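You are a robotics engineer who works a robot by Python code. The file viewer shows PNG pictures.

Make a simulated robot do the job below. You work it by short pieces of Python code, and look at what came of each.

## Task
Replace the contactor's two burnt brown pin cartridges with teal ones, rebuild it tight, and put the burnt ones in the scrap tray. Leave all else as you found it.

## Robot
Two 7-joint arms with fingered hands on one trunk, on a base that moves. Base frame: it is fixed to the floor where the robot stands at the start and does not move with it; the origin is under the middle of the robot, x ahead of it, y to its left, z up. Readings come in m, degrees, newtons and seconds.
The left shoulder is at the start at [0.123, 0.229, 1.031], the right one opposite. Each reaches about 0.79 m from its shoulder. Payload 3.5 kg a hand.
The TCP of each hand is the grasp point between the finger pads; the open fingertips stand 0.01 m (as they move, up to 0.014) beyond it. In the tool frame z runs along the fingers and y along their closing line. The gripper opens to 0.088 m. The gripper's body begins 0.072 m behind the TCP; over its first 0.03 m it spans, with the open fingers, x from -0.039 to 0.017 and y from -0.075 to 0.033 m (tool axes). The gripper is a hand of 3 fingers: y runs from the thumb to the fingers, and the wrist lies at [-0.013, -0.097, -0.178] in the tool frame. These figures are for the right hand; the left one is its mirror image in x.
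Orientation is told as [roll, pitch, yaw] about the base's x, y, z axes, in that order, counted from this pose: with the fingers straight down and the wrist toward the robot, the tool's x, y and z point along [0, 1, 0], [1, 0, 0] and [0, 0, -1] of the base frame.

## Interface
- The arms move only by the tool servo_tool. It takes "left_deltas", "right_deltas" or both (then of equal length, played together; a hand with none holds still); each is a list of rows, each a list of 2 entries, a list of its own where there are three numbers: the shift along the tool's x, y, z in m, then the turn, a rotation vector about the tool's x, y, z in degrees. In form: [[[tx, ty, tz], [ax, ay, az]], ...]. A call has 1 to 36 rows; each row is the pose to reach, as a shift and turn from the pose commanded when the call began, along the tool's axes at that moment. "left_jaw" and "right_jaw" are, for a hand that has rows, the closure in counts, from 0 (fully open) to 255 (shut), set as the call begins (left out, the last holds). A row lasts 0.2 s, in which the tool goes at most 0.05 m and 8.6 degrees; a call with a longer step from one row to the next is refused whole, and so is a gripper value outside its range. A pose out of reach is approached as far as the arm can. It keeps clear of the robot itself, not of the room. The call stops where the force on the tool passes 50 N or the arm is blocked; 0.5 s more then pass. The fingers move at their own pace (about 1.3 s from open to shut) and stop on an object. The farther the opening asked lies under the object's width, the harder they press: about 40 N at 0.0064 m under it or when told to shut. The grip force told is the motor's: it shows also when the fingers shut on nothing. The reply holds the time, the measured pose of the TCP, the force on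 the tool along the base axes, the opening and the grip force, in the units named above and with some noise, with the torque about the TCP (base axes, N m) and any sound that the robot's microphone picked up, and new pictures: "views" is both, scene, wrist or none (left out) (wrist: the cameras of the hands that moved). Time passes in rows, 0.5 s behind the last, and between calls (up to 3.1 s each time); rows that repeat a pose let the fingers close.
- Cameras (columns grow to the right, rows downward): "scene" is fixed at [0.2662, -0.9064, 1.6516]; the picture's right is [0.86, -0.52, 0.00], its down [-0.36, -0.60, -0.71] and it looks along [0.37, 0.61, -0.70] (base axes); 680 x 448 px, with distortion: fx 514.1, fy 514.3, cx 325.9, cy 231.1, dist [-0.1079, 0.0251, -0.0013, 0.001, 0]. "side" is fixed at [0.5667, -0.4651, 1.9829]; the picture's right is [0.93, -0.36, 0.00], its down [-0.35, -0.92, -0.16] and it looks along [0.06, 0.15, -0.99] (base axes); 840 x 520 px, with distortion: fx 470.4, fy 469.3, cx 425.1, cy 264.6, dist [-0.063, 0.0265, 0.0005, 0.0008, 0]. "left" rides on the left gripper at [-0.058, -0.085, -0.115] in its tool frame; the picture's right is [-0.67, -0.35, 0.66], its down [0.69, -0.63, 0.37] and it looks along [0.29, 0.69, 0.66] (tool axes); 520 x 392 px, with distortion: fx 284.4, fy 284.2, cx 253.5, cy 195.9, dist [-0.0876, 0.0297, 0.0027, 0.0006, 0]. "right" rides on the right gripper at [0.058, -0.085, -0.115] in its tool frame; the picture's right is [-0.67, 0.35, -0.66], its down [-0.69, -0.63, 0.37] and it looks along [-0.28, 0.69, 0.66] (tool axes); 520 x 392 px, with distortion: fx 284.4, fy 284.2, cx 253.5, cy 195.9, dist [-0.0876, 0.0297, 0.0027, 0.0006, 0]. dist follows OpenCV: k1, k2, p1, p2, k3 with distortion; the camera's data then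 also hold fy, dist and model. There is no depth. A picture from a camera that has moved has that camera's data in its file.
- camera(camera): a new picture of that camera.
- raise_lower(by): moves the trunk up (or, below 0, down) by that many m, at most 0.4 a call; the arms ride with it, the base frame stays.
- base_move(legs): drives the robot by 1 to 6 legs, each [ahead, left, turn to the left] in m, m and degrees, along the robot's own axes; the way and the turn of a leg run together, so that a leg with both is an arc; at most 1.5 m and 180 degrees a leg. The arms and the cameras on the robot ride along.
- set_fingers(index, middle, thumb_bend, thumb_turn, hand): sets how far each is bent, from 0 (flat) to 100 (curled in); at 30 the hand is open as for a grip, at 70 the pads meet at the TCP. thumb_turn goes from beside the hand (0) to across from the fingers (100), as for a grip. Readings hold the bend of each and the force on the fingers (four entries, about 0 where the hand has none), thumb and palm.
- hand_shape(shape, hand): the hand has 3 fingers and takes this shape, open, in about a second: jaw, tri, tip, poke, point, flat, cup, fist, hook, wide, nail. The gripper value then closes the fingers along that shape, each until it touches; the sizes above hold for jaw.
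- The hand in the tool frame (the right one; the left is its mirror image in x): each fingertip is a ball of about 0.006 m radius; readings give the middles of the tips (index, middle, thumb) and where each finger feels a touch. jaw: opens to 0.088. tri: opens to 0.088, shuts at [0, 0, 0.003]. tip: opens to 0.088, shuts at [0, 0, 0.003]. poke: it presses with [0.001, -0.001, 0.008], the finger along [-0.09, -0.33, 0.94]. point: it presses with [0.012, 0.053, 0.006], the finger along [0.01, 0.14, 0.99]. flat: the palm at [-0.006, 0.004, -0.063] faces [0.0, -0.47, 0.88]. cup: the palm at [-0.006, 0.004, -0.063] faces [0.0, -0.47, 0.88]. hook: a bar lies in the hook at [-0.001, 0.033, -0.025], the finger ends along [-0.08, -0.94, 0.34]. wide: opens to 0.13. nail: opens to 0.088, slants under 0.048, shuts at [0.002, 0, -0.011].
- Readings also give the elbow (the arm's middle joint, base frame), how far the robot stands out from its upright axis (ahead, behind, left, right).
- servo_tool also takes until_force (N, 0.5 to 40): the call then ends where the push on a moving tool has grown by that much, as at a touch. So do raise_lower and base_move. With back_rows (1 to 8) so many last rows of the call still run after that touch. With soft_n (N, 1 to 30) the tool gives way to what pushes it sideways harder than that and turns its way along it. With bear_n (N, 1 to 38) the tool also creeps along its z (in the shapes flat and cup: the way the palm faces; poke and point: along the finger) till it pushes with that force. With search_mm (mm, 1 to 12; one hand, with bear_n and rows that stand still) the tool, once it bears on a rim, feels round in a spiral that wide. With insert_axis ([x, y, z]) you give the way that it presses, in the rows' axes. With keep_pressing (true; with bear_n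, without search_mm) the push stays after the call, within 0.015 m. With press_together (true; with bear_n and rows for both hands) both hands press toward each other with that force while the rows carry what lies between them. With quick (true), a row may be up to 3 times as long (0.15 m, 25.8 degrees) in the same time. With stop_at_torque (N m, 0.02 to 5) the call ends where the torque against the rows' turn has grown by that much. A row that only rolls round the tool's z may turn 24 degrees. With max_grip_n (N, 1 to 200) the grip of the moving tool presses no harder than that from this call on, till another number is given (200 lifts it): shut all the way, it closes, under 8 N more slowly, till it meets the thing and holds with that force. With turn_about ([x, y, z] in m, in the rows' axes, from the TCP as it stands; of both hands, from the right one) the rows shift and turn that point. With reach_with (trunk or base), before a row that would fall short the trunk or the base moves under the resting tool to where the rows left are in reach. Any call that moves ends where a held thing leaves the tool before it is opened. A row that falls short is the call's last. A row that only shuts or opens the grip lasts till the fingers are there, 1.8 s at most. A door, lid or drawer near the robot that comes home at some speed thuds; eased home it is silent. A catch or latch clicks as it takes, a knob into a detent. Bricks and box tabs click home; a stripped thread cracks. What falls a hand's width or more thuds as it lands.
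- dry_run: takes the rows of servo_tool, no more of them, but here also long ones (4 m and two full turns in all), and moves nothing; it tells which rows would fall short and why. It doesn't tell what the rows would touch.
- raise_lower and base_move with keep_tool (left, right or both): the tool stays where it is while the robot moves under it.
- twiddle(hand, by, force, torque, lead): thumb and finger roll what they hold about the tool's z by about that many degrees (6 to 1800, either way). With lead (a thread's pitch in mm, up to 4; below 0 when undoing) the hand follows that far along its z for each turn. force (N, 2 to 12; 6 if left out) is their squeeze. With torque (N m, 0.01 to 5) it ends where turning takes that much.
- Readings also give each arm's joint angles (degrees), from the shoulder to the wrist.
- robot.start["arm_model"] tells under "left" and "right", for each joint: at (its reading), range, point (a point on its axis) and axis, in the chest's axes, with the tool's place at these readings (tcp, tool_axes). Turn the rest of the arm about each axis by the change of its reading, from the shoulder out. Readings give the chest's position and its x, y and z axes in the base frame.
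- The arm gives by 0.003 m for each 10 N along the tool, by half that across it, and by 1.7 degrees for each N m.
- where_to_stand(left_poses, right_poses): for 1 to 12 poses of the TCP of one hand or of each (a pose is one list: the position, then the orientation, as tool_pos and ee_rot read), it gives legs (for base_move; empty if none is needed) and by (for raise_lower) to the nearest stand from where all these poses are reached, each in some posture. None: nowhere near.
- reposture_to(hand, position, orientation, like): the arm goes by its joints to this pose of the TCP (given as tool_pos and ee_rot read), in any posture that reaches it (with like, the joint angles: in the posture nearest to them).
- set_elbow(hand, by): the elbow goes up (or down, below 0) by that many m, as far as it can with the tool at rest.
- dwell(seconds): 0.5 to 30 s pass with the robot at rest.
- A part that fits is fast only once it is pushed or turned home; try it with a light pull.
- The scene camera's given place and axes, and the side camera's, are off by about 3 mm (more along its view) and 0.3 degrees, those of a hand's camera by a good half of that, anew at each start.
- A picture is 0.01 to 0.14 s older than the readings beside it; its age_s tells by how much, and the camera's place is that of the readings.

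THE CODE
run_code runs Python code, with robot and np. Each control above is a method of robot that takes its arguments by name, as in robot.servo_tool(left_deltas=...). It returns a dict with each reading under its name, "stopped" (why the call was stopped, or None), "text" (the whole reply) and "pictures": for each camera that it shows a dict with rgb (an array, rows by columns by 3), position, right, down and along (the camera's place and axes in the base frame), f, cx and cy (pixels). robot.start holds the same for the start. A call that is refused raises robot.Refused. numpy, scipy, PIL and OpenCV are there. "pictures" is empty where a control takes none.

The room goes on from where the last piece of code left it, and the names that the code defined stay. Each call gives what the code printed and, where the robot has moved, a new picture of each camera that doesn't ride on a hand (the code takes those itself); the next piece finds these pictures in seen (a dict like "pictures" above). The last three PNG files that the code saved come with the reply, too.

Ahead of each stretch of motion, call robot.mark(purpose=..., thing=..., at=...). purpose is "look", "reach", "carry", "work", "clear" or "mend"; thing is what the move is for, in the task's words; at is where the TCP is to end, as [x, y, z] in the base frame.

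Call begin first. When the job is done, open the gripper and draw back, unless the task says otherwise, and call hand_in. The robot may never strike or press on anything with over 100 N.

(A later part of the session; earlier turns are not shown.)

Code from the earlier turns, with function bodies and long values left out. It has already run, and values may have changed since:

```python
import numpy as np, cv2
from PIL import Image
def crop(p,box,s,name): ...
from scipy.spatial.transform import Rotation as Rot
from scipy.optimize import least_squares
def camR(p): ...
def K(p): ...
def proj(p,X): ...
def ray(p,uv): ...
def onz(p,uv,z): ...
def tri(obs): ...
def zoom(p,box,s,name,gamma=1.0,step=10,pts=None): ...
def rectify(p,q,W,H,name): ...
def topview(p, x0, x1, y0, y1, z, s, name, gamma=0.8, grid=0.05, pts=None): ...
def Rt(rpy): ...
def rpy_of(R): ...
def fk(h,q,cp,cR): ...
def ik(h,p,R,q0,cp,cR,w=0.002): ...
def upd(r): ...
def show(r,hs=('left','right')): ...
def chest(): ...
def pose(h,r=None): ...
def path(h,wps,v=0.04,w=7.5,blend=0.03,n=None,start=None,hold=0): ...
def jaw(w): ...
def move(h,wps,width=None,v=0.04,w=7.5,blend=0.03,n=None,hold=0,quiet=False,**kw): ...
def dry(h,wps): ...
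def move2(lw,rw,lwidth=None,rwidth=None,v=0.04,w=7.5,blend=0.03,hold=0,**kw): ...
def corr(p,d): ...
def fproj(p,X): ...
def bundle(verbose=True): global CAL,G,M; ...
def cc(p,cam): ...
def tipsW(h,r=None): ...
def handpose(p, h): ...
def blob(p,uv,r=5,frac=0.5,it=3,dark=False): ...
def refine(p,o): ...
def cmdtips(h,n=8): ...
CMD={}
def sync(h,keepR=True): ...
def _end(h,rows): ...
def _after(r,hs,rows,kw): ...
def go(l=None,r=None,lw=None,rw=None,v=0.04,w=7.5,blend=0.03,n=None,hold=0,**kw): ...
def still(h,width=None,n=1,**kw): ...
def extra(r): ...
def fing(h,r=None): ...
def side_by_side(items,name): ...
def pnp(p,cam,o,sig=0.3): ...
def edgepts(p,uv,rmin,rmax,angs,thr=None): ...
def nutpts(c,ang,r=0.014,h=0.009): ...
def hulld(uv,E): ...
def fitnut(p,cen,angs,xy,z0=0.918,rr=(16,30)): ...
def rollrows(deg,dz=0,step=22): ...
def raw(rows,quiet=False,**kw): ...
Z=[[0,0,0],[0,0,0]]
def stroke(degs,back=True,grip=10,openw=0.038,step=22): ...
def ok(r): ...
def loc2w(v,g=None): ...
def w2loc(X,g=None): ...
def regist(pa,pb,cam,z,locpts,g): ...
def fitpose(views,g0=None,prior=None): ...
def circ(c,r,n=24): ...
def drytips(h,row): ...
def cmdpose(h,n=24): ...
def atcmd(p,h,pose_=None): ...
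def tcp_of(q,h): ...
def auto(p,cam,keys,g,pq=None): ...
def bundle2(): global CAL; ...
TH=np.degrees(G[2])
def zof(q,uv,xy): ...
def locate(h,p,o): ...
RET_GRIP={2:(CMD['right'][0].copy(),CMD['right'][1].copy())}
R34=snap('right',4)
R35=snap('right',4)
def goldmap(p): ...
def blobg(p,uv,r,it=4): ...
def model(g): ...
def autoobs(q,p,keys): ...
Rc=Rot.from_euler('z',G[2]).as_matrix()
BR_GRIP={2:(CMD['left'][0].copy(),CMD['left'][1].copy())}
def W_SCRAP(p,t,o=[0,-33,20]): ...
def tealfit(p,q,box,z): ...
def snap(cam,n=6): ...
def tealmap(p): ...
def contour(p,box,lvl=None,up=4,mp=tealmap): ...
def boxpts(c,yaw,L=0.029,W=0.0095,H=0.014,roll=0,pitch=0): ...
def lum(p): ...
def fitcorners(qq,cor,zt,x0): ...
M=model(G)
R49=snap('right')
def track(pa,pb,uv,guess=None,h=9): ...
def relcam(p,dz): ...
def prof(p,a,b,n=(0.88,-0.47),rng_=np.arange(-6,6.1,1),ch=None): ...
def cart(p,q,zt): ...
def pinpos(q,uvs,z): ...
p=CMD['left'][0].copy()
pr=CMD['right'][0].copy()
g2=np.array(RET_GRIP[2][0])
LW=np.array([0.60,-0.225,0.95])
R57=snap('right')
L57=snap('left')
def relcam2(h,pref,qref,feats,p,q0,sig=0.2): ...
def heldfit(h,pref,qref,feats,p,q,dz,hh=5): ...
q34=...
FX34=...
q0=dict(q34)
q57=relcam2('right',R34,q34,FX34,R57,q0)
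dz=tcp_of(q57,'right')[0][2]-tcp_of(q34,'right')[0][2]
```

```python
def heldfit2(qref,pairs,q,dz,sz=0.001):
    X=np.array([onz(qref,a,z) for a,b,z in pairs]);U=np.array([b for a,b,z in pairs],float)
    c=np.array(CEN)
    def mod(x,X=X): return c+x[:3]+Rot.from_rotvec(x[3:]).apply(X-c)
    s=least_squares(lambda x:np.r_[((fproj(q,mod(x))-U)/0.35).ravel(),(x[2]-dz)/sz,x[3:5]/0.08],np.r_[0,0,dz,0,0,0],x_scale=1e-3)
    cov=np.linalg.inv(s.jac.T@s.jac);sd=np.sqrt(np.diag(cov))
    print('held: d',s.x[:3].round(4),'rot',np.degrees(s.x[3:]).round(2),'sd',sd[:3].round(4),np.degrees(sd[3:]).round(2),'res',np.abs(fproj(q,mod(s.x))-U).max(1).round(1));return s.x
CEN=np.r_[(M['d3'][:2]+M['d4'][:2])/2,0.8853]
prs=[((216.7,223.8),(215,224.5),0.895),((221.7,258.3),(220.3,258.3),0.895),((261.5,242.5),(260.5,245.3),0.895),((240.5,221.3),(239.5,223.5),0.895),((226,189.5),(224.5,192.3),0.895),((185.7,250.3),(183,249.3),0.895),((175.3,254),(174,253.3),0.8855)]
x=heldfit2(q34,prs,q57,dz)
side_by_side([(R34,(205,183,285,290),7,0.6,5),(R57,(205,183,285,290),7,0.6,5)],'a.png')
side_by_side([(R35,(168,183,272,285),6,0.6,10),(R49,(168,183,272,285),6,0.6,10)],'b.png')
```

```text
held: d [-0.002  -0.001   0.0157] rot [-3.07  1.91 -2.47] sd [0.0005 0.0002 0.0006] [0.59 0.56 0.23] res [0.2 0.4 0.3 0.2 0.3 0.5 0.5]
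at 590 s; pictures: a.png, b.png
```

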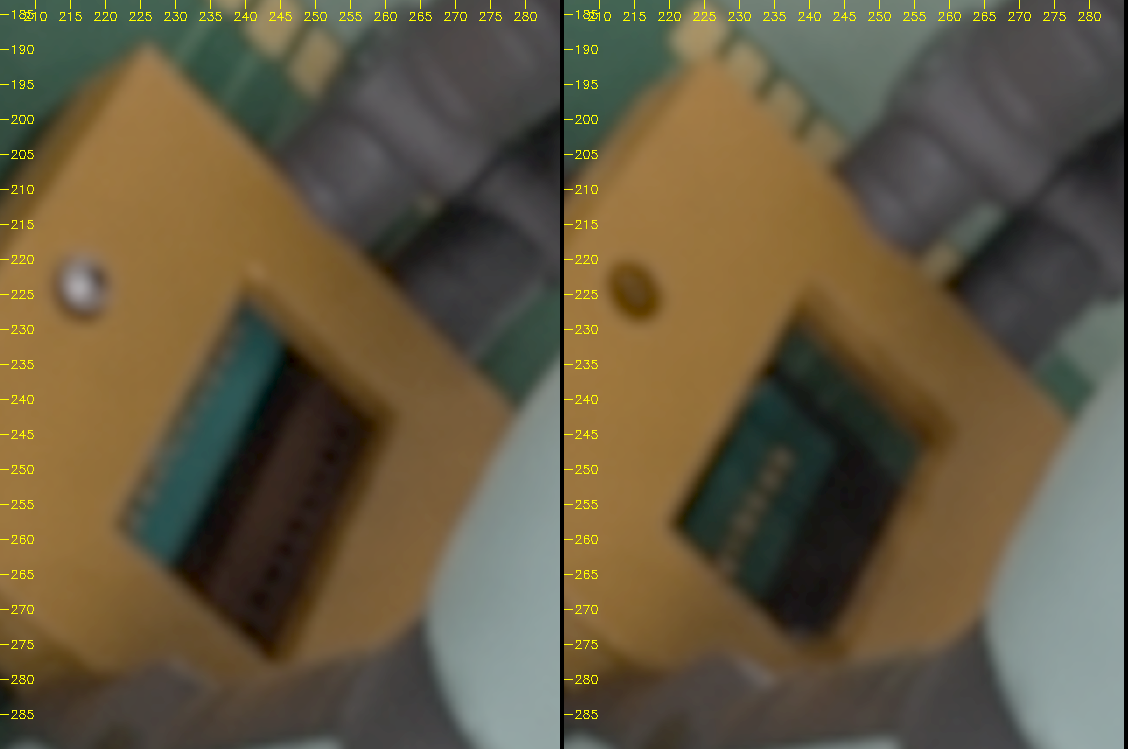

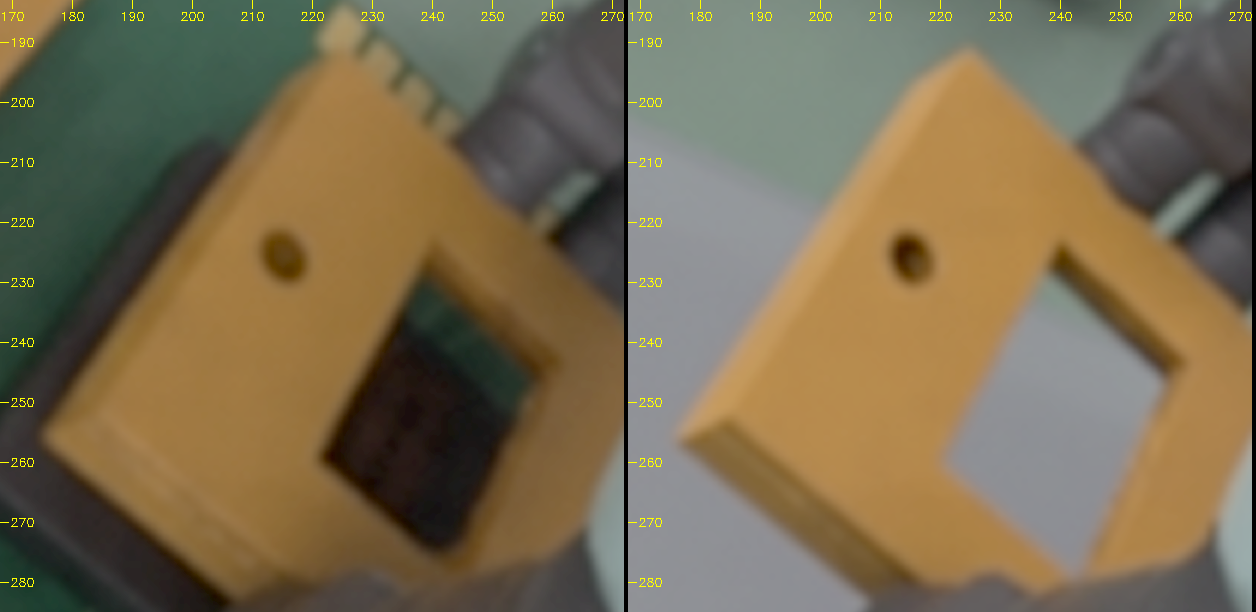

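```python
def corrected(h,x,dzwant,gain=1.0):
    p,R=CMD[h];Q=Rot.from_rotvec(-x[3:]*gain).as_matrix();c=CEN+x[:3]
    return CEN+[0,0,dzwant]+Q@(p-c),Q@R
t,Rr=corrected('right',x,0.012);print(t,rpy_of(Rr))
robot.mark(purpose='carry',thing='retainer',at=t.tolist())
r=go(r=[(t,Rr)],n=4)
R58=snap('right')
q0=dict(q57);q0['position']=q57['position']+[0.002,0.001,-0.0037]
q0=cc(atcmd(R58,'right'),'right');q0=corr(q0,np.array([0.0009,0.0009,0.0011,0.001,-0.0023,0.0041]))
q58=relcam2('right',R34,q34,FX34,R58,q0)
U=[track(R57,R58,b,h=4) for a,b,z in prs];print((np.array(U)-[b for a,b,z in prs]).round(1).tolist())
x=heldfit2(q34,[(a,b,z) for (a,b,z) in prs],q58,0.012);fing('right')
side_by_side([(R57,(168,183,272,285),6,0.6,10),(R58,(168,183,272,285),6,0.6,10)],'a.png')
```

```text
[ 0.6404 -0.5179  0.9045] [ 2.9202 -2.1367  5.4766]
t 591.7 stopped: None
  right [0.6412, -0.5177, 0.9053] [3.2, -2.1, 5.4] F [-0.1, 0.1, -0.6] T [0.0, 0.03, -0.02] w 0.0364 g 15.4 q [83.2, 52.8, -70.9, 104.1, 72.1, -80.1, 94.9]
   >> right_touch: [[0.0045, 0.0207, 0.0033], [-0.0099, 0.021, 0.0034], [0.0002, -0.0232, 0.0025]]
   cmd {'right': array([ 0.6404, -0.5179,  0.9045])}
tcp [ 0.6414 -0.518   0.9055] [ 3.04 -2.33  5.23] res [0.  0.1 0.1 0.2 0.3 0.2 0.1 0.2 0.  0.3 0.1 0.1 0.3]
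[[-0.3, 1.3], [0.3, 1.7], [0.1, 0.6], [-0.0, 0.4], [4.6, -3.9], [0.5, 2.3], [0.2, 2.3]]
held: d [0.0014 0.0015 0.0119] rot [ 0.04 -0.11 -0.32] sd [0.0005 0.0002 0.0005] [0.59 0.57 0.23] res [0.2 0.4 0.3 0.2 0.3 0.5 0.5]
   right tips [[0.0054, 0.0248, 0.0026], [-0.0094, 0.0251, 0.0033], [0.0002, -0.0258, 0.0027]] ff [8.8, 5.2, 0.1, 0.0, 13.9, 0.0] bend [53.0, 53.0, 54.0, 100.0]
at 592 s; pictures: scene, side, a.png
```

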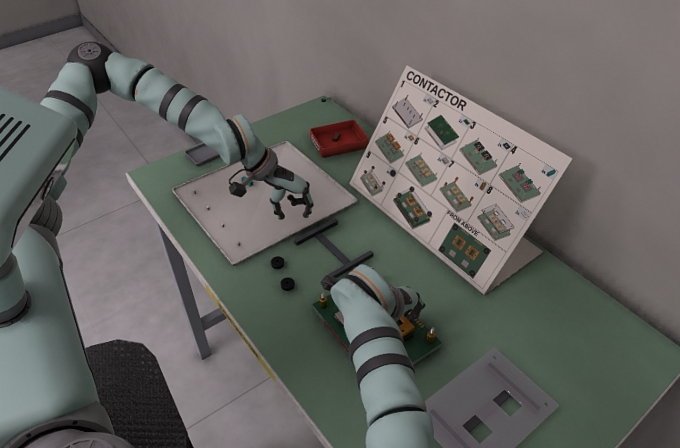

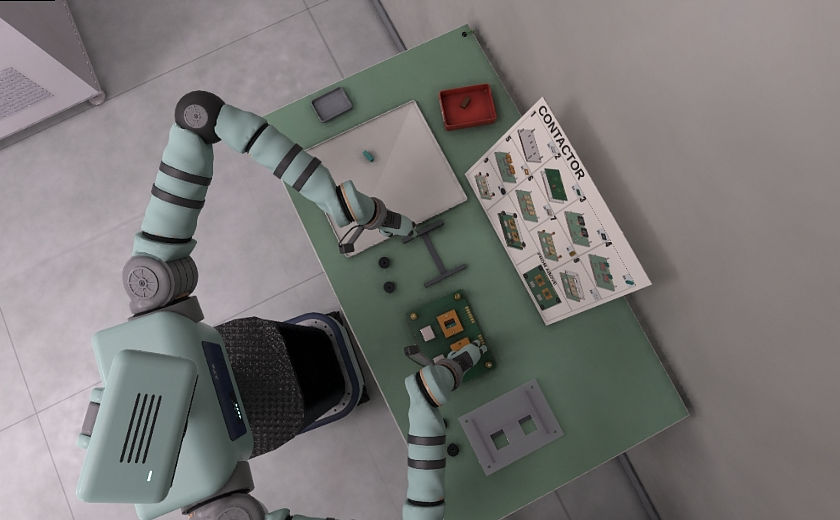

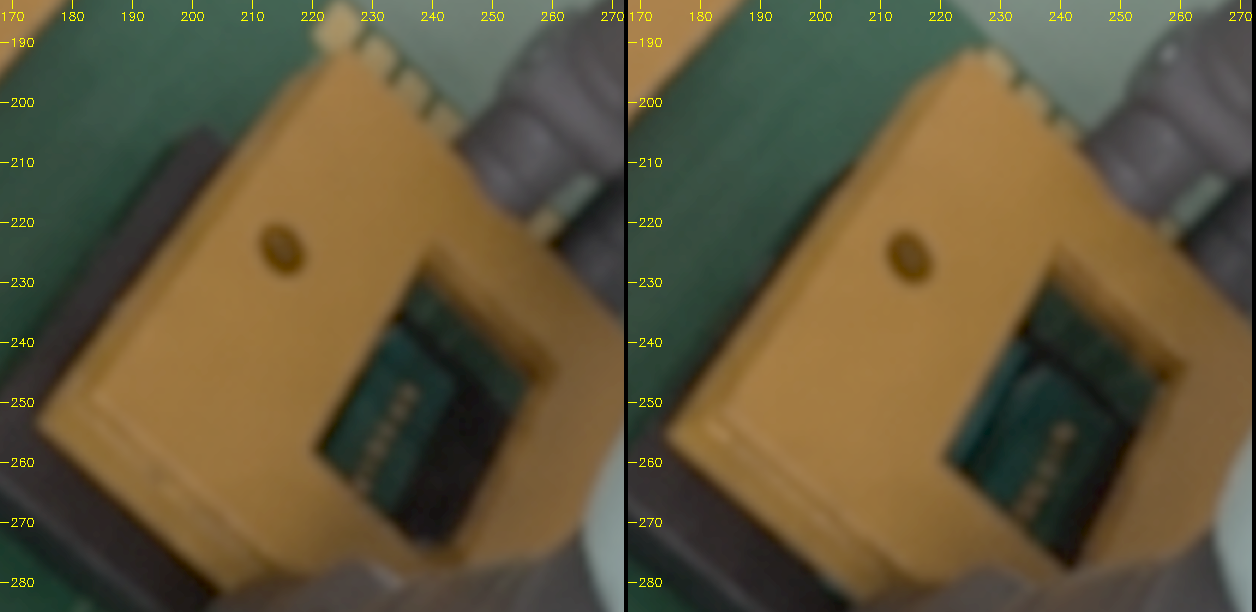

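```python
U[4]=np.array([224.6,192.0])
prs58=[(a,tuple(u),z) for (a,b,z),u in zip(prs,U)]
x=heldfit2(q34,prs58,q58,0.0115)
def holes(x,ks=('d3','d4')):
    for k in ks:
        X=np.r_[M[k][:2],0.8853];print(k,'hole bottom offset',(CEN+x[:3]+Rot.from_rotvec(x[3:]).apply(X-CEN)-X).round(4))
holes(x)
zoom(R58,(165,183,285,295),8,'a.png',0.55,5,pts=[b for a,b,z in prs58])
```

```text
held: d [0.001  0.0014 0.0121] rot [ 1.32 -0.83  0.93] sd [0.0005 0.0002 0.0005] [0.58 0.57 0.23] res [0.5 0.4 0.6 0.2 0.4 0.4 0.5]
d3 hole bottom offset [0.0006 0.0014 0.0126]
d4 hole bottom offset [0.0013 0.0015 0.0117]
at 592 s; pictures: a.png
```

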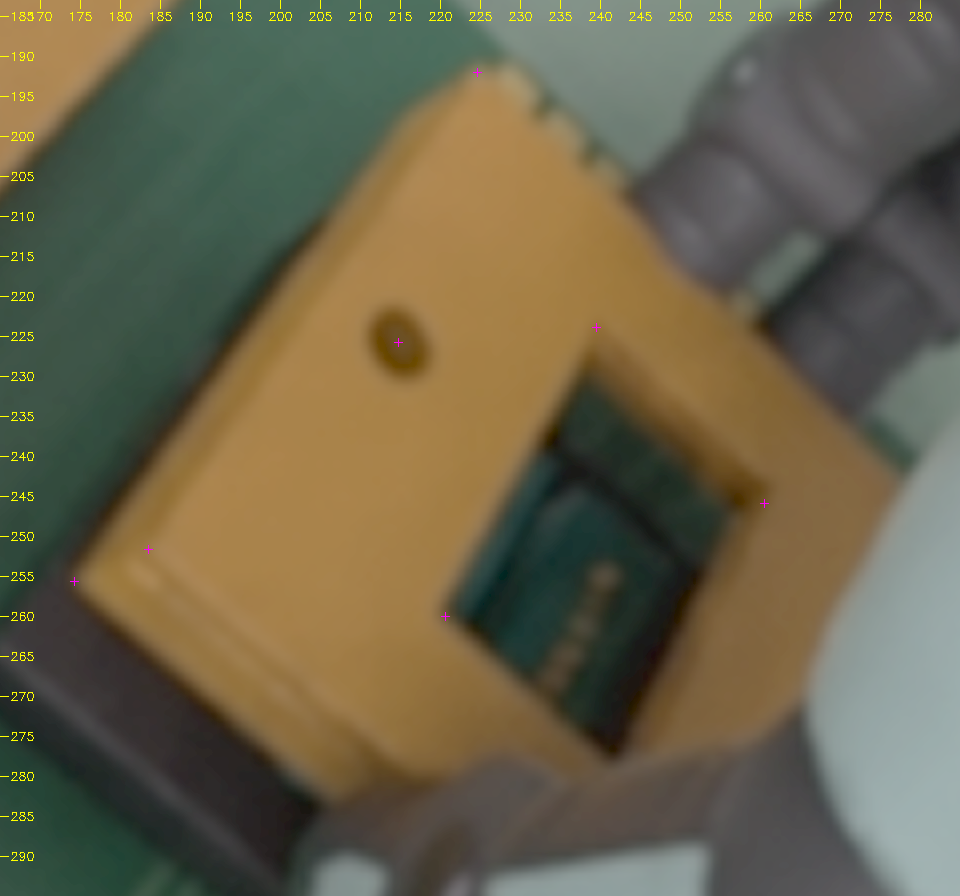

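```python
t,Rr=corrected('right',x,0.0112);print(t,rpy_of(Rr))
robot.mark(purpose='carry',thing='retainer',at=[t[0],t[1],0.8935])
r=go(r=[(t,Rr),(t+[0,0,-0.0125],None)],v=0.002,w=0.8,blend=0,until_force=3)
R59=snap('right');fing('right')
def q0R(p): return corr(cc(atcmd(p,'right'),'right'),np.array([0.0009,0.0009,0.0011,0.001,-0.0023,0.0041]))
q59=relcam2('right',R34,q34,FX34,R59,q0R(R59))
side_by_side([(R34,(168,183,272,285),6,0.6,10),(R59,(168,183,272,285),6,0.6,10)],'a.png')
```

```text
[ 0.6396 -0.5192  0.9035] [ 1.6759 -1.1977  4.5801]
t 593.6 stopped: stopped in row 7 (right hand): the force on the tool changed by as much as was asked; the commanded pose now lies on the row's line, as far along as the tool got
  right [0.6387, -0.5193, 0.9001] [1.6, -1.4, 4.9] F [2.0, -1.0, 1.1] T [-0.01, 0.02, -0.03] w 0.0367 g 15.1 q [83.4, 52.2, -71.7, 103.8, 72.5, -81.9, 95.8]
   >> right_touch: [[0.0053, 0.0214, 0.0032], [-0.0087, 0.0207, 0.0024], [-0.0006, -0.0225, 0.0022]]
   >> stopped in row 7 (right hand): the force on the tool changed by as much as was asked; the commanded pose now lies on the row's line, as far along as the tool got
   cmd {'right': array([ 0.6395, -0.5194,  0.9   ])}
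   right tips [[0.0054, 0.0248, 0.0026], [-0.0086, 0.0252, 0.0041], [-0.0016, -0.0256, 0.0014]] ff [9.7, 5.9, 0.0, 0.1, 14.4, 0.0] bend [53.0, 53.0, 55.0, 100.0]
tcp [ 0.6399 -0.5199  0.9004] [ 1.72 -1.56  4.7 ] res [0.2 0.  0.  0.1 0.1 0.1 0.2 0.1 0.1 0.2 0.1 0.1 0.5]
at 594 s; pictures: scene, side, a.png
```

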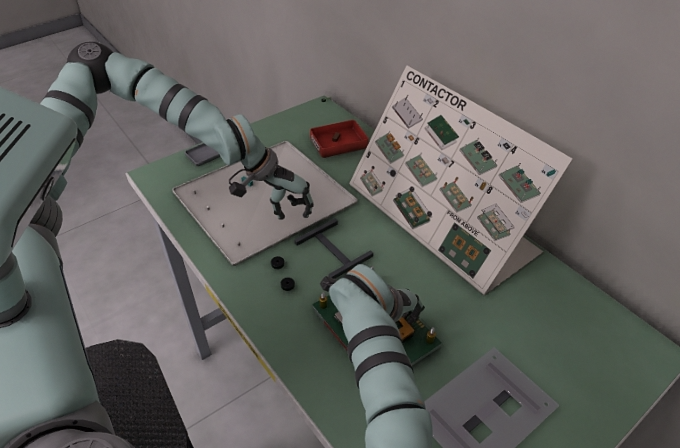

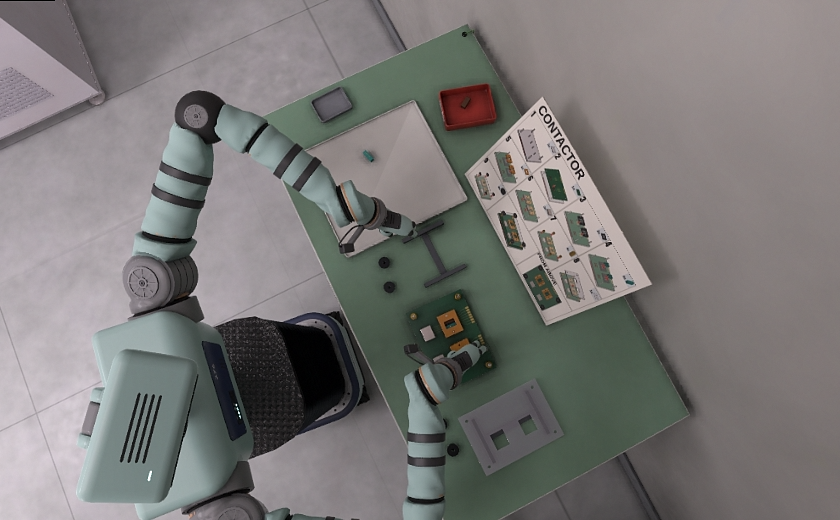

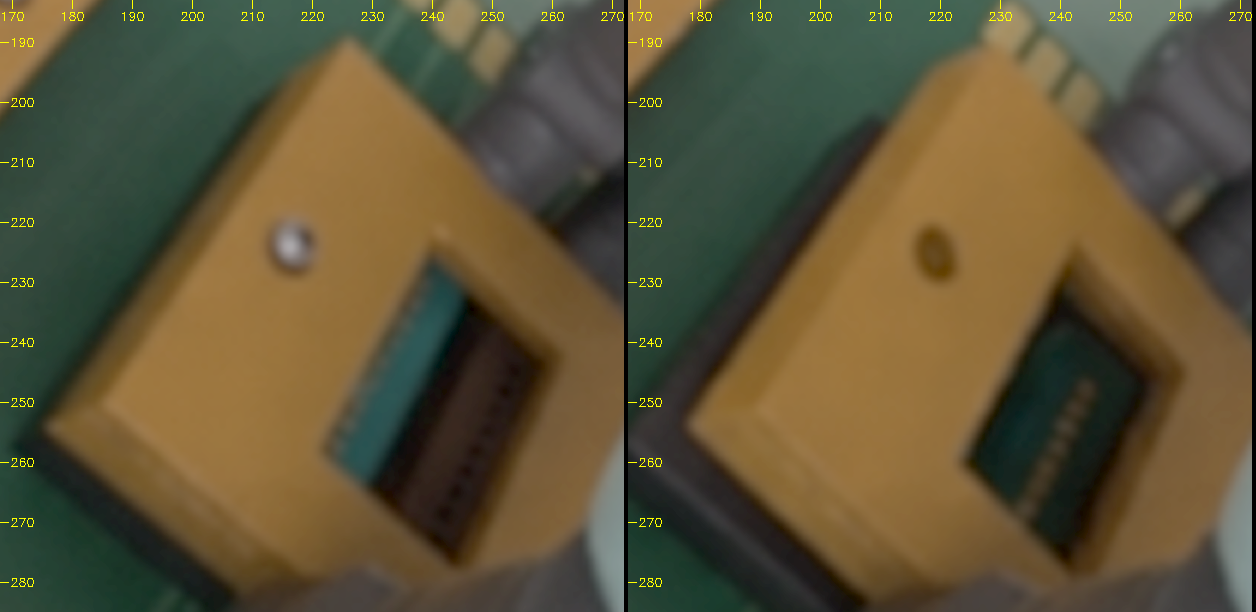

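```python
zoom(R59,(165,183,285,295),8,'a.png',0.55,5)
B59=[(219.1,225.3),(223.8,260.2),(261,244.5),(242.5,223.3),(229.3,190.3),(189.3,250.8),(177.3,254)]
prs59=[(a,u,z) for (a,b,z),u in zip(prs,B59)]
x=heldfit2(q34,prs59,q59,0.0075);holes(x)
zoom(R59,(165,183,285,295),8,'a.png',0.55,5,pts=B59)
```

```text
held: d [ 0.0004 -0.0004  0.0073] rot [ 5.94 -0.58  1.39] sd [0.0005 0.0002 0.0005] [0.55 0.55 0.23] res [0.4 0.3 0.4 0.4 0.2 0.3 0.1]
d3 hole bottom offset [-0.0001 -0.0006  0.0094]
d4 hole bottom offset [ 0.0009 -0.0003  0.0053]
at 594 s; pictures: a.png
```

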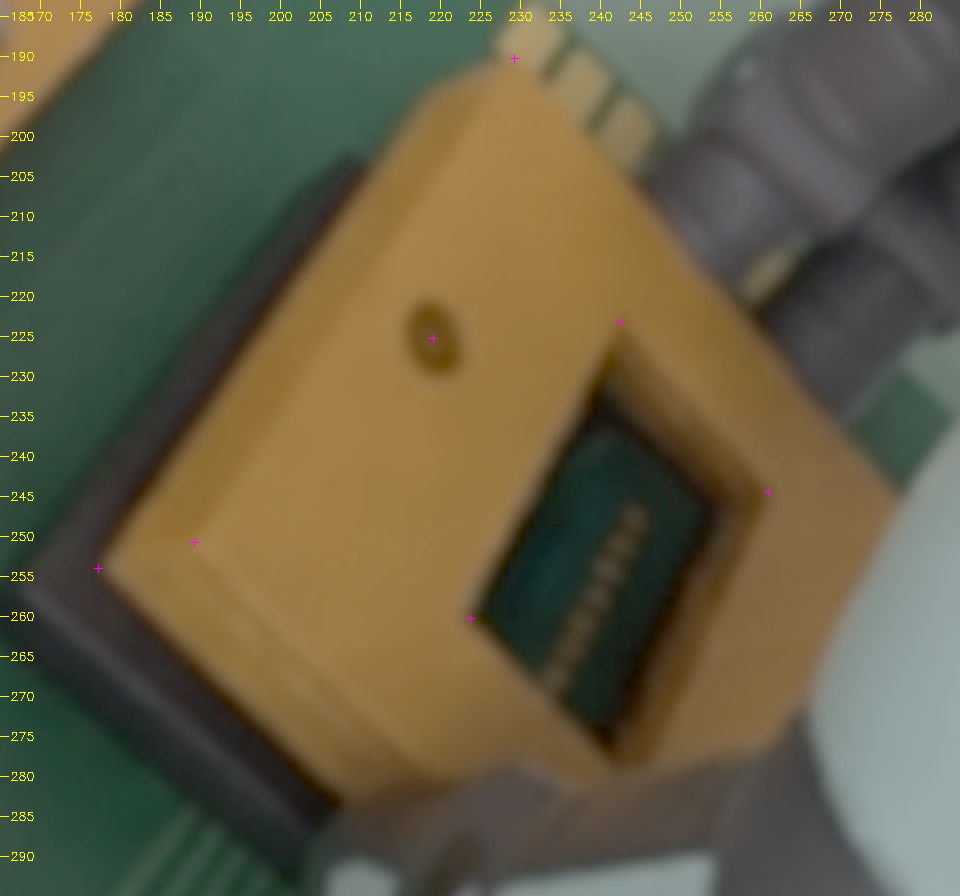

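```python
x2=x.copy();x2[:2]-=[0.0005,-0.0002]
t,Rr=corrected('right',x2,0.0092);print(t,rpy_of(Rr))
robot.mark(purpose='carry',thing='retainer',at=[t[0],t[1],0.8935])
r=go(r=[(t,Rr),(t+[0,0,-0.0105],None)],v=0.002,w=2,blend=0,until_force=3.5)
R60=snap('right');fing('right')
q60=relcam2('right',R34,q34,FX34,R60,q0R(R60))
side_by_side([(R34,(168,183,272,285),6,0.6,10),(R60,(168,183,272,285),6,0.6,10)],'a.png')
```

```text
[ 0.6397 -0.5184  0.9018] [-4.2147 -0.2084  3.2633]
t 595.7 stopped: None
  right [0.6414, -0.5184, 0.8926] [-4.2, -0.3, 3.1] F [-0.4, 0.3, 2.0] T [0.03, -0.01, -0.02] w 0.0368 g 14.9 q [85.8, 48.6, -74.5, 101.3, 74.4, -89.0, 98.9]
   >> right_touch: [[0.0051, 0.0209, 0.0036], [-0.0085, 0.0212, 0.0036], [-0.0013, -0.0232, 0.0012]]
   cmd {'right': array([ 0.6398, -0.5184,  0.8909])}
   right tips [[0.0054, 0.0248, 0.0026], [-0.0084, 0.025, 0.0024], [-0.0016, -0.0256, 0.0014]] ff [9.0, 5.9, 0.1, 0.1, 14.9, 0.0] bend [53.0, 53.0, 55.0, 100.0]
tcp [ 0.6407 -0.5192  0.8922] [-3.89 -0.33  3.08] res [0.3 0.2 0.3 0.  0.1 0.1 0.1 0.3 0.2 0.1 0.1 0.2 0.3]
at 596 s; pictures: scene, side, a.png
```

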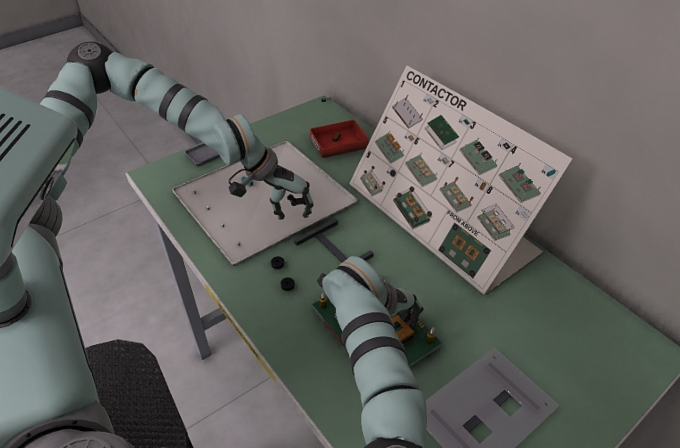

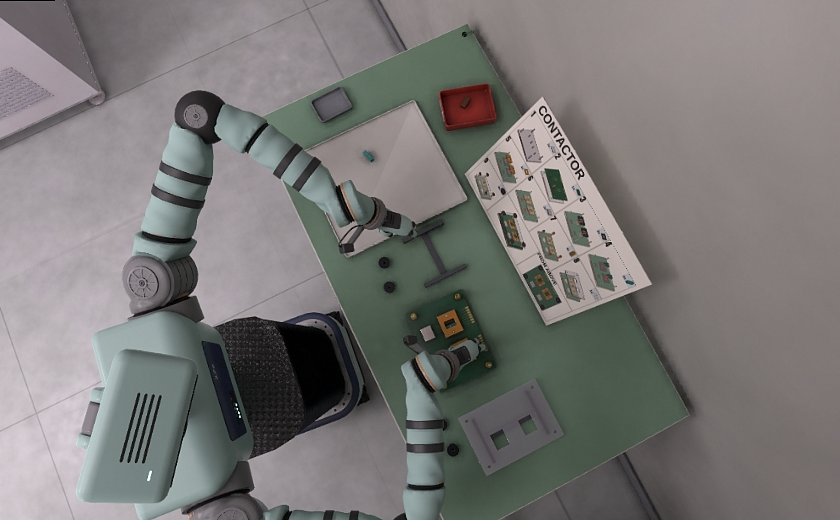

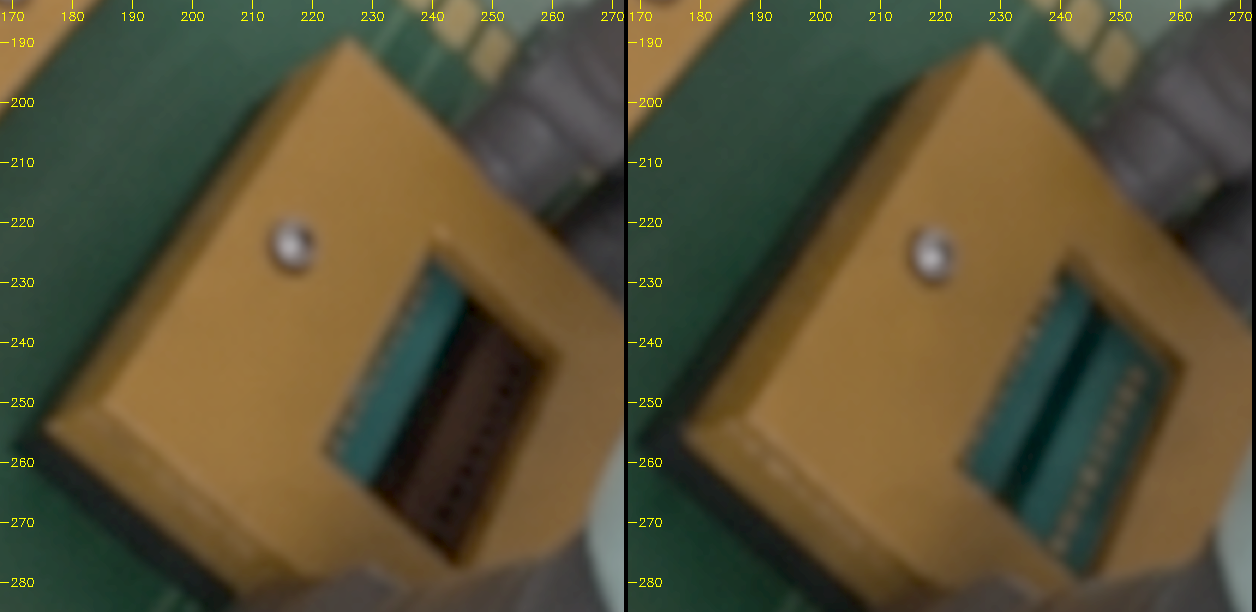

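```python
p=CMD['right'][0].copy()
robot.mark(purpose='work',thing='retainer',at=p.tolist())
r=still('right',None,4,bear_n=12);print(CMD['right'][0])
R61=snap('right');fing('right')
q61=relcam2('right',R34,q34,FX34,R61,q0R(R61) if False else q60)
B61=[tuple(track(R34,R61,a,h=4)) for a,b,z in prs];print(np.round(B61,1).tolist())
x=heldfit2(q34,[(a,u,z) for (a,b,z),u in zip(prs,B61)],q61,0.0,0.002);holes(x)
zoom(R61,(165,183,285,295),8,'a.png',0.55,5,pts=B61)
```

```text
t 596.7 stopped: None
  right [0.6405, -0.5198, 0.8913] [-4.4, -0.5, 3.1] F [1.6, -1.1, 11.7] T [-0.02, 0.03, -0.01] w 0.0371 g 14.9 q [85.5, 48.3, -74.6, 101.0, 73.7, -88.7, 98.9]
   >> left_mean force: [0.02, -0.16, 0.12]
   >> right_mean force: [0.62, -0.45, 8.31]
   >> right_touch: [[0.0046, 0.0214, 0.0036], [-0.0091, 0.0209, 0.0029], [-0.0011, -0.0233, 0.0016]]
[ 0.6403 -0.5187  0.8854]
   right tips [[0.0049, 0.0237, 0.0029], [-0.0084, 0.025, 0.0024], [-0.0016, -0.0256, 0.0014]] ff [9.3, 6.5, 0.0, 0.1, 14.8, 0.1] bend [53.0, 53.0, 56.0, 100.0]
tcp [ 0.6407 -0.519   0.8905] [-3.89 -0.57  3.04] res [0.3 0.2 0.2 0.1 0.3 0.1 0.1 0.3 0.1 0.1 0.3 0.1 0.4]
[[221.4, 225.0], [225.6, 260.2], [263.6, 243.5], [243.9, 222.3], [229.5, 189.4], [190.8, 252.3], [178.4, 254.8]]
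held: d [ 0.0005 -0.0001 -0.0003] rot [-0.41 -0.14  0.73] sd [0.0006 0.0003 0.0006] [0.55 0.57 0.23] res [0.6 0.  0.3 0.2 0.4 0.1 0.4]
d3 hole bottom offset [ 0.0003 -0.0001 -0.0004]
d4 hole bottom offset [ 0.0008 -0.0001 -0.0001]
at 597 s; pictures: scene, side, a.png
```

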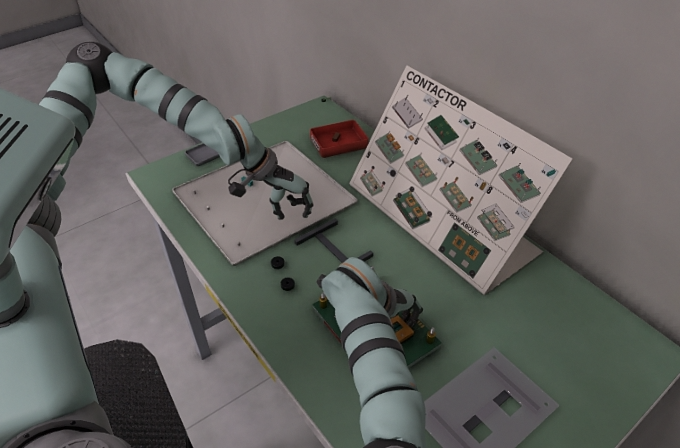

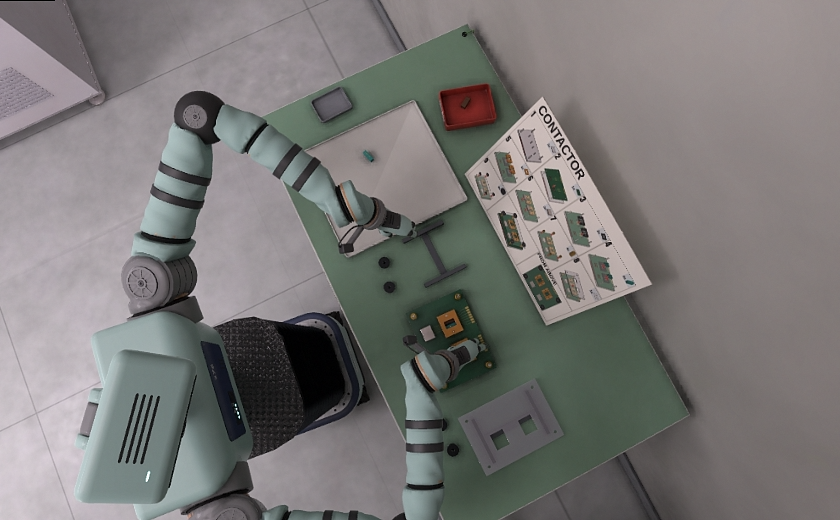

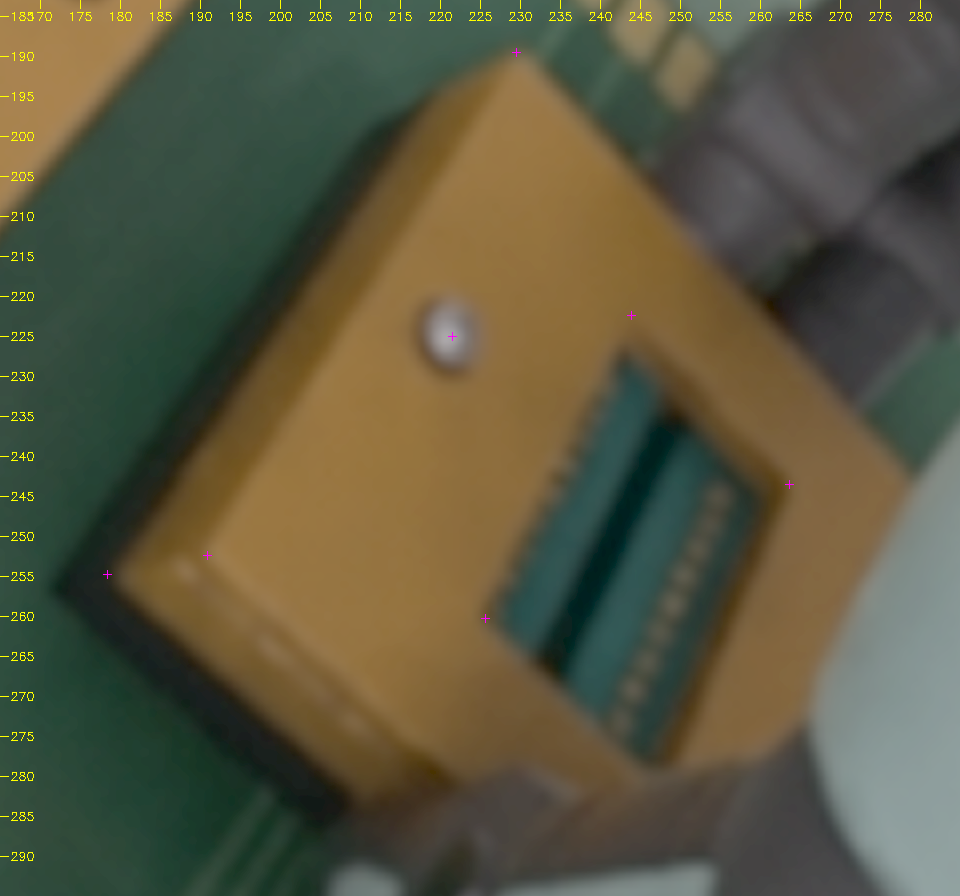

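```python
p=CMD['right'][0].copy()
g1=RET_GRIP[2][0]+((M['d1']+M['d2'])-(M['d3']+M['d4']))/2;print(g1)
robot.mark(purpose='clear',thing='retainer',at=[p[0],p[1],0.912])
r=go(r=[([p[0],p[1],0.8905],None)],n=2,blend=0)
p=CMD['right'][0].copy()
robot.mark(purpose='reach',thing='left retainer',at=g1.tolist())
rows=[Z,Z]+path('right',[(p+[0,0,0.024],None),(g1+[0,0,0.022],[0,0,TH]),(g1,None)],0.02,4,0.012,start=CMD['right'])
r=raw({'right':rows},right_jaw=jaw(0.054));fing('right');print(CMD['right'][0])
R62=snap('right');Image.fromarray(R62['rgb']).save('b.png')
side_by_side([(R34,(168,183,285,320),5,0.6,10),(R62,(168,183,285,320),5,0.6,10)],'a.png')
```

```text
[ 0.6349 -0.4464  0.8936]
t 597.4 stopped: None
  right [0.6414, -0.5197, 0.8923] [-4.3, -0.3, 3.2] F [0.3, 0.4, 3.5] T [0.03, 0.01, 0.01] w 0.0369 g 14.3 q [85.7, 48.5, -74.4, 101.2, 74.3, -89.0, 98.8]
   >> right_touch: [[0.0047, 0.0205, 0.0033], [-0.0098, 0.0204, 0.0028], [0.0, -0.0233, 0.0024]]
   cmd {'right': array([ 0.6403, -0.5187,  0.8905])}
t 600.6 stopped: None
  right [0.6365, -0.4464, 0.8932] [0.0, 0.1, 3.1] F [0.3, 0.8, 1.4] T [-0.01, 0.01, -0.01] w 0.0536 g 0.0 q [87.9, 38.9, -74.1, 96.4, 75.0, -90.5, 104.4]
   right tips [[0.0046, 0.0316, 0.0028], [-0.0097, 0.0328, 0.004], [0.0001, -0.0348, 0.0025]] ff [0.0, 0.0, 0.0, 0.1, 0.0, 0.0] bend [46.0, 45.0, 46.0, 100.0]
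[ 0.6349 -0.4464  0.8936]
at 601 s; pictures: scene, side, b.png, a.png
```

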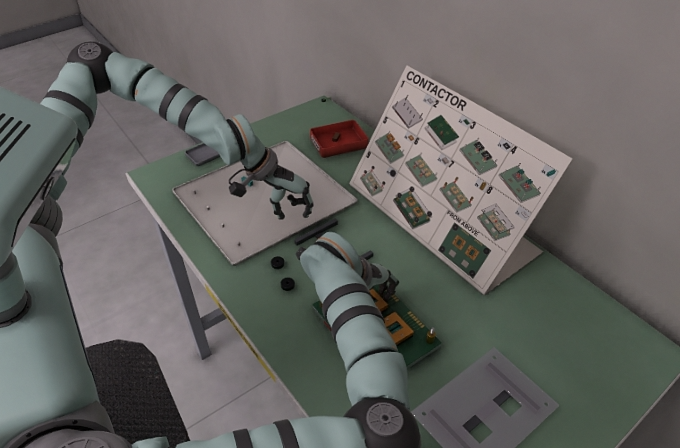

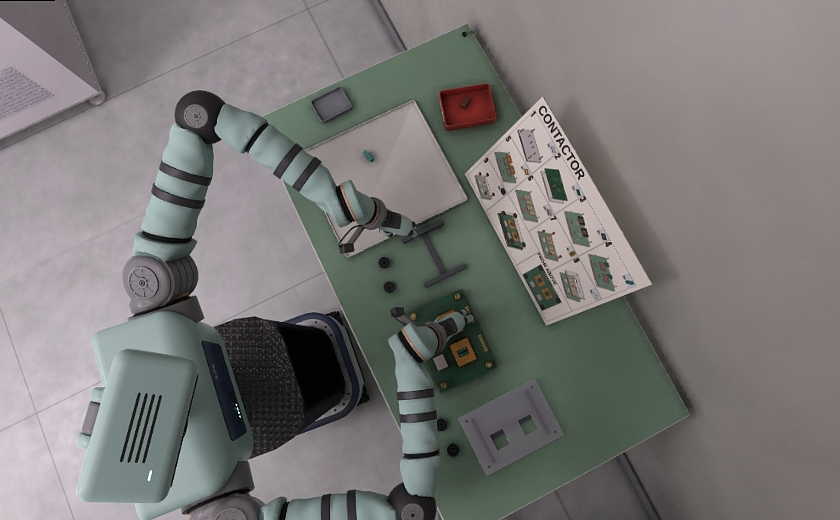

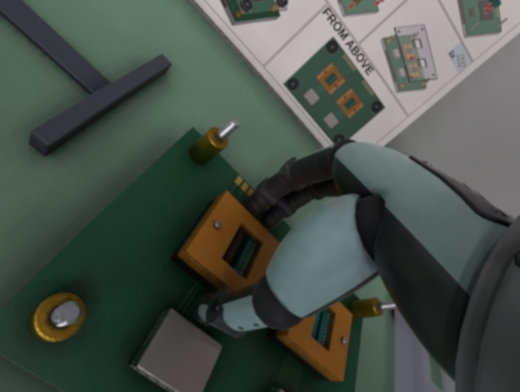

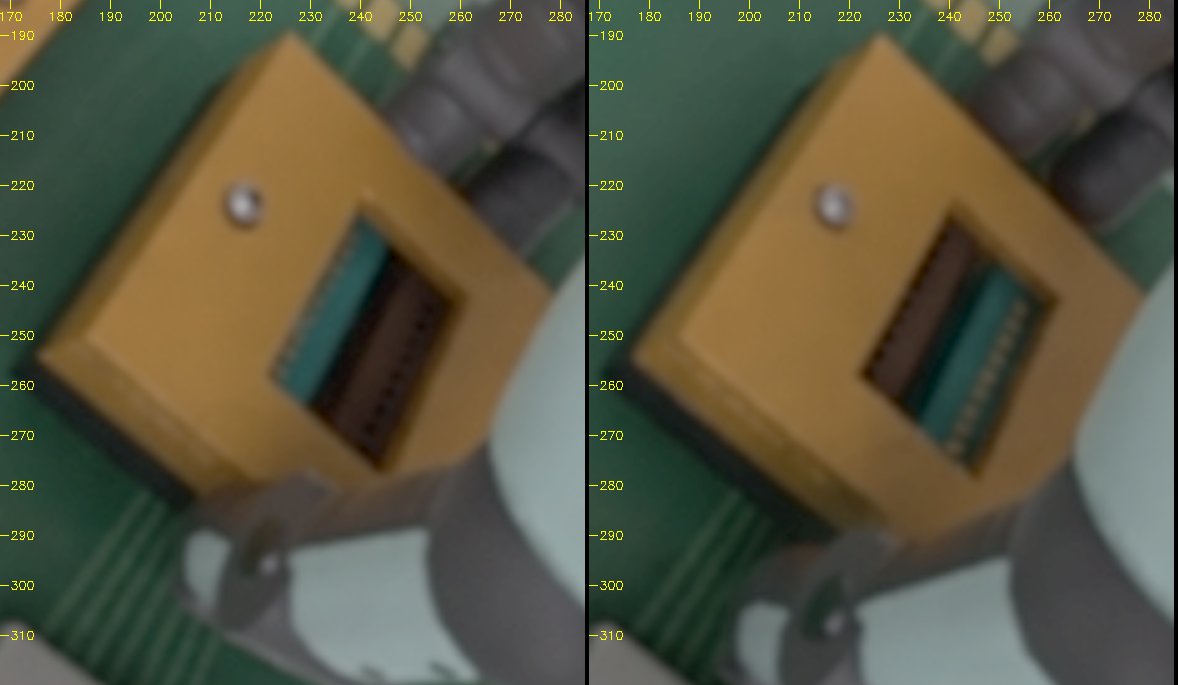

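```python
robot.mark(purpose='work',thing='left retainer',at=(g1+[0,0,0.015]).tolist())
r=still('right',0,1,max_grip_n=20);fing('right')
RET_GRIP[1]=(CMD['right'][0].copy(),CMD['right'][1].copy())
R63=snap('right')
r=go(r=[(g1+[0,0,0.015],None)],v=0.003,until_force=9)
R64=snap('right');fing('right')
side_by_side([(R63,(168,183,285,320),5,0.6,10),(R64,(168,183,285,320),5,0.6,10)],'a.png')
```

```text
t 601.7 stopped: None
  right [0.6367, -0.4464, 0.8932] [0.0, 0.1, 3.3] F [1.0, 0.6, -0.4] T [-0.01, 0.01, 0.0] w 0.0381 g 19.7 q [87.9, 38.9, -74.1, 96.4, 74.9, -90.5, 104.4]
   >> left_mean force: [0.16, 0.16, -0.13]
   >> right_mean force: [0.89, -0.14, -0.08]
   >> right_touch: [[0.0043, 0.0223, 0.0031], [-0.0091, 0.0219, 0.003], [-0.0013, -0.0222, 0.0018]]
   right tips [[0.0046, 0.0246, 0.003], [-0.009, 0.0253, 0.003], [0.0006, -0.025, 0.0023]] ff [9.8, 5.7, 0.0, 0.0, 15.1, 0.2] bend [52.0, 52.0, 52.0, 100.0]
t 603.4 stopped: None
  right [0.6358, -0.4466, 0.9091] [0.0, 0.1, 3.1] F [0.5, 0.3, -0.6] T [-0.03, 0.0, 0.02] w 0.0344 g 20.1 q [89.4, 39.4, -73.3, 96.7, 77.3, -91.9, 104.4]
   >> right_touch: [[0.006, 0.0213, 0.0029], [-0.0083, 0.0221, 0.0033], [-0.0001, -0.0219, 0.003]]
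   cmd {'right': array([ 0.6346, -0.4465,  0.9092])}
   right tips [[0.0057, 0.0242, 0.0032], [-0.0089, 0.0249, 0.0045], [0.0001, -0.0256, 0.0028]] ff [13.4, 7.4, 0.0, 0.0, 20.6, 0.1] bend [53.0, 53.0, 55.0, 100.0]
at 603 s; pictures: scene, side, a.png
```

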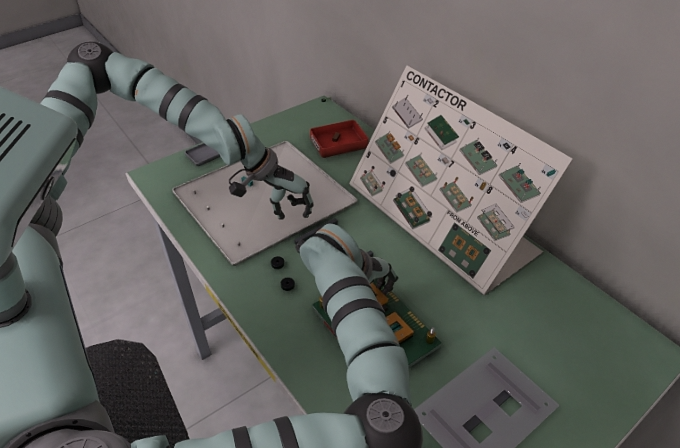

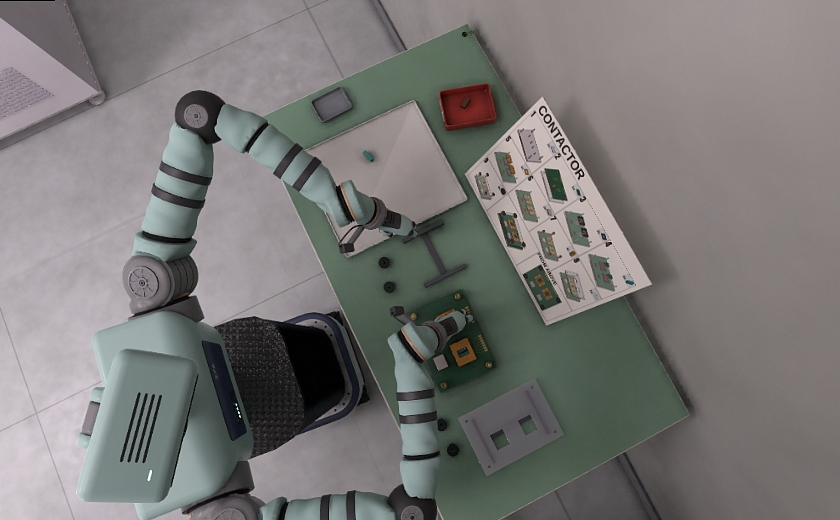

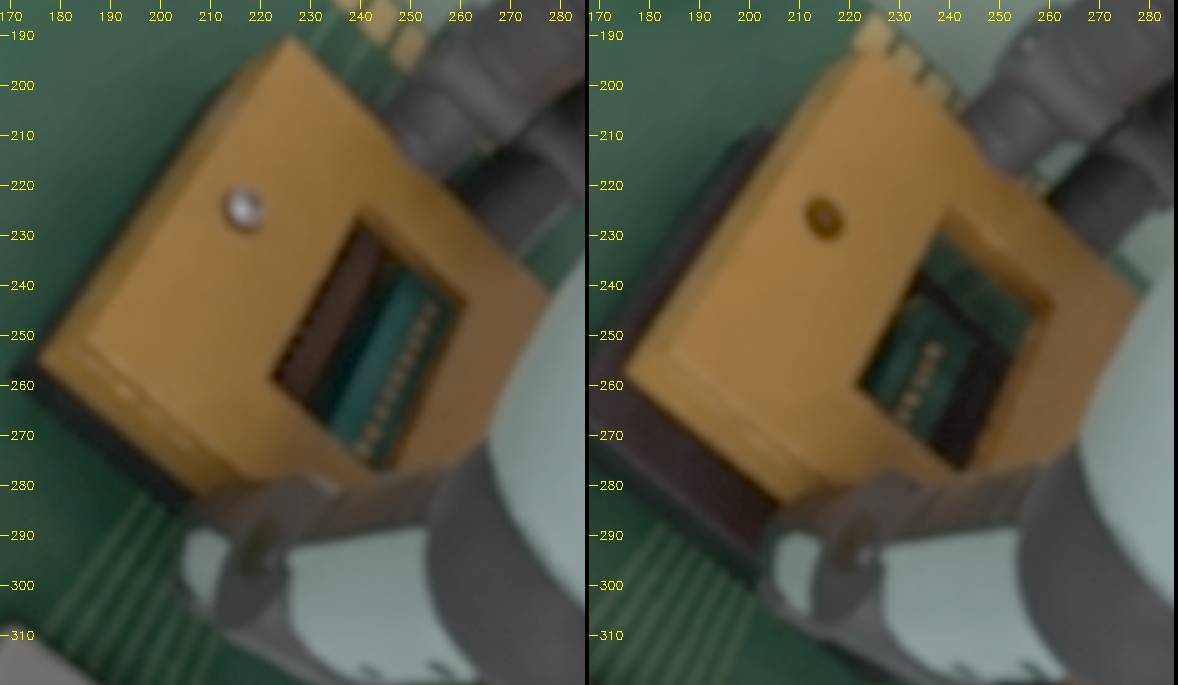

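```python
print(BR_GRIP)
b2=np.array(BR_GRIP[2][0] if isinstance(BR_GRIP[2],tuple) else BR_GRIP[2]);b1=b2+Rc@np.array([0,0.0848,0]);print(b1)
robot.mark(purpose='reach',thing='burnt cartridge',at=[b1[0],b1[1],0.895])
r=upd(robot.hand_shape(shape='nail',hand='left'))
pr=CMD['right'][0].copy();pl=CMD['left'][0].copy()
W1=np.array([0.662,-0.625,0.937])
r=go(l=[(pl+[0.004,-0.02,0],[0,0,-22]),([b1[0],b1[1]+0.01,0.94],[0,0,TH]),([b1[0],b1[1],0.925],None),([b1[0],b1[1],0.895],None)],
     r=[(pr+[0,0,0.026],None),([0.648,-0.56,0.937],[0,0,30]),(W1,[0,0,75])],lw=0.035,blend=0.02,v=0.03,w=6)
L65=snap('left');R65=snap('right');fing('left')
Image.fromarray(np.hstack([L65['rgb'],R65['rgb']])).save('b.png')
c=loc2w([0.0134,0.0424,0.886]);uR=fproj(cc(atcmd(R65,'right'),'right'),c[None])[0].astype(int)
side_by_side([(L65,(225,195,335,305),6,0.55,10),(R65,(uR[0]-40,uR[1]-45,uR[0]+40,uR[1]+30),8,0.6)],'a.png')
```

```text
{2: (array([ 0.6397, -0.5268,  0.8792]), array([[-0.0534,  0.9986, -0.    ],
       [ 0.9986,  0.0534, -0.    ],
       [-0.    , -0.    , -1.    ]]))}
[ 0.6352 -0.4422  0.8792]
t 608.6 stopped: None
  left [0.6364, -0.4406, 0.8947] [-0.1, 0.5, 3.2] F [0.9, 0.1, -0.1] T [-0.02, -0.02, 0.01] w 0.0353 g 0.1 q [114.7, 27.6, -106.5, 87.2, 87.5, -70.7, 119.1]
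  right [0.6625, -0.6248, 0.935] [-0.1, 0.0, 75.0] F [0.5, 0.7, 0.4] T [-0.03, 0.0, 0.01] w 0.0345 g 19.8 q [75.4, 57.2, -51.3, 73.2, 131.5, -84.4, -24.6]
   >> right_touch: [[0.0058, 0.0215, 0.0035], [-0.0093, 0.0213, 0.0039], [-0.0001, -0.0242, 0.0027]]
   cmd {'left': array([ 0.6352, -0.4422,  0.895 ]), 'right': array([ 0.662, -0.625,  0.937])}
   left tips [[-0.0007, 0.0226, -0.0115], [0.0067, -0.0039, -0.0398], [-0.0001, -0.0243, -0.0112]] ff [0.1, 0.1, 0.0, 0.0, 0.0, 0.1] bend [63.0, 93.0, 42.0, 100.0]
at 609 s; pictures: scene, side, b.png, a.png
```

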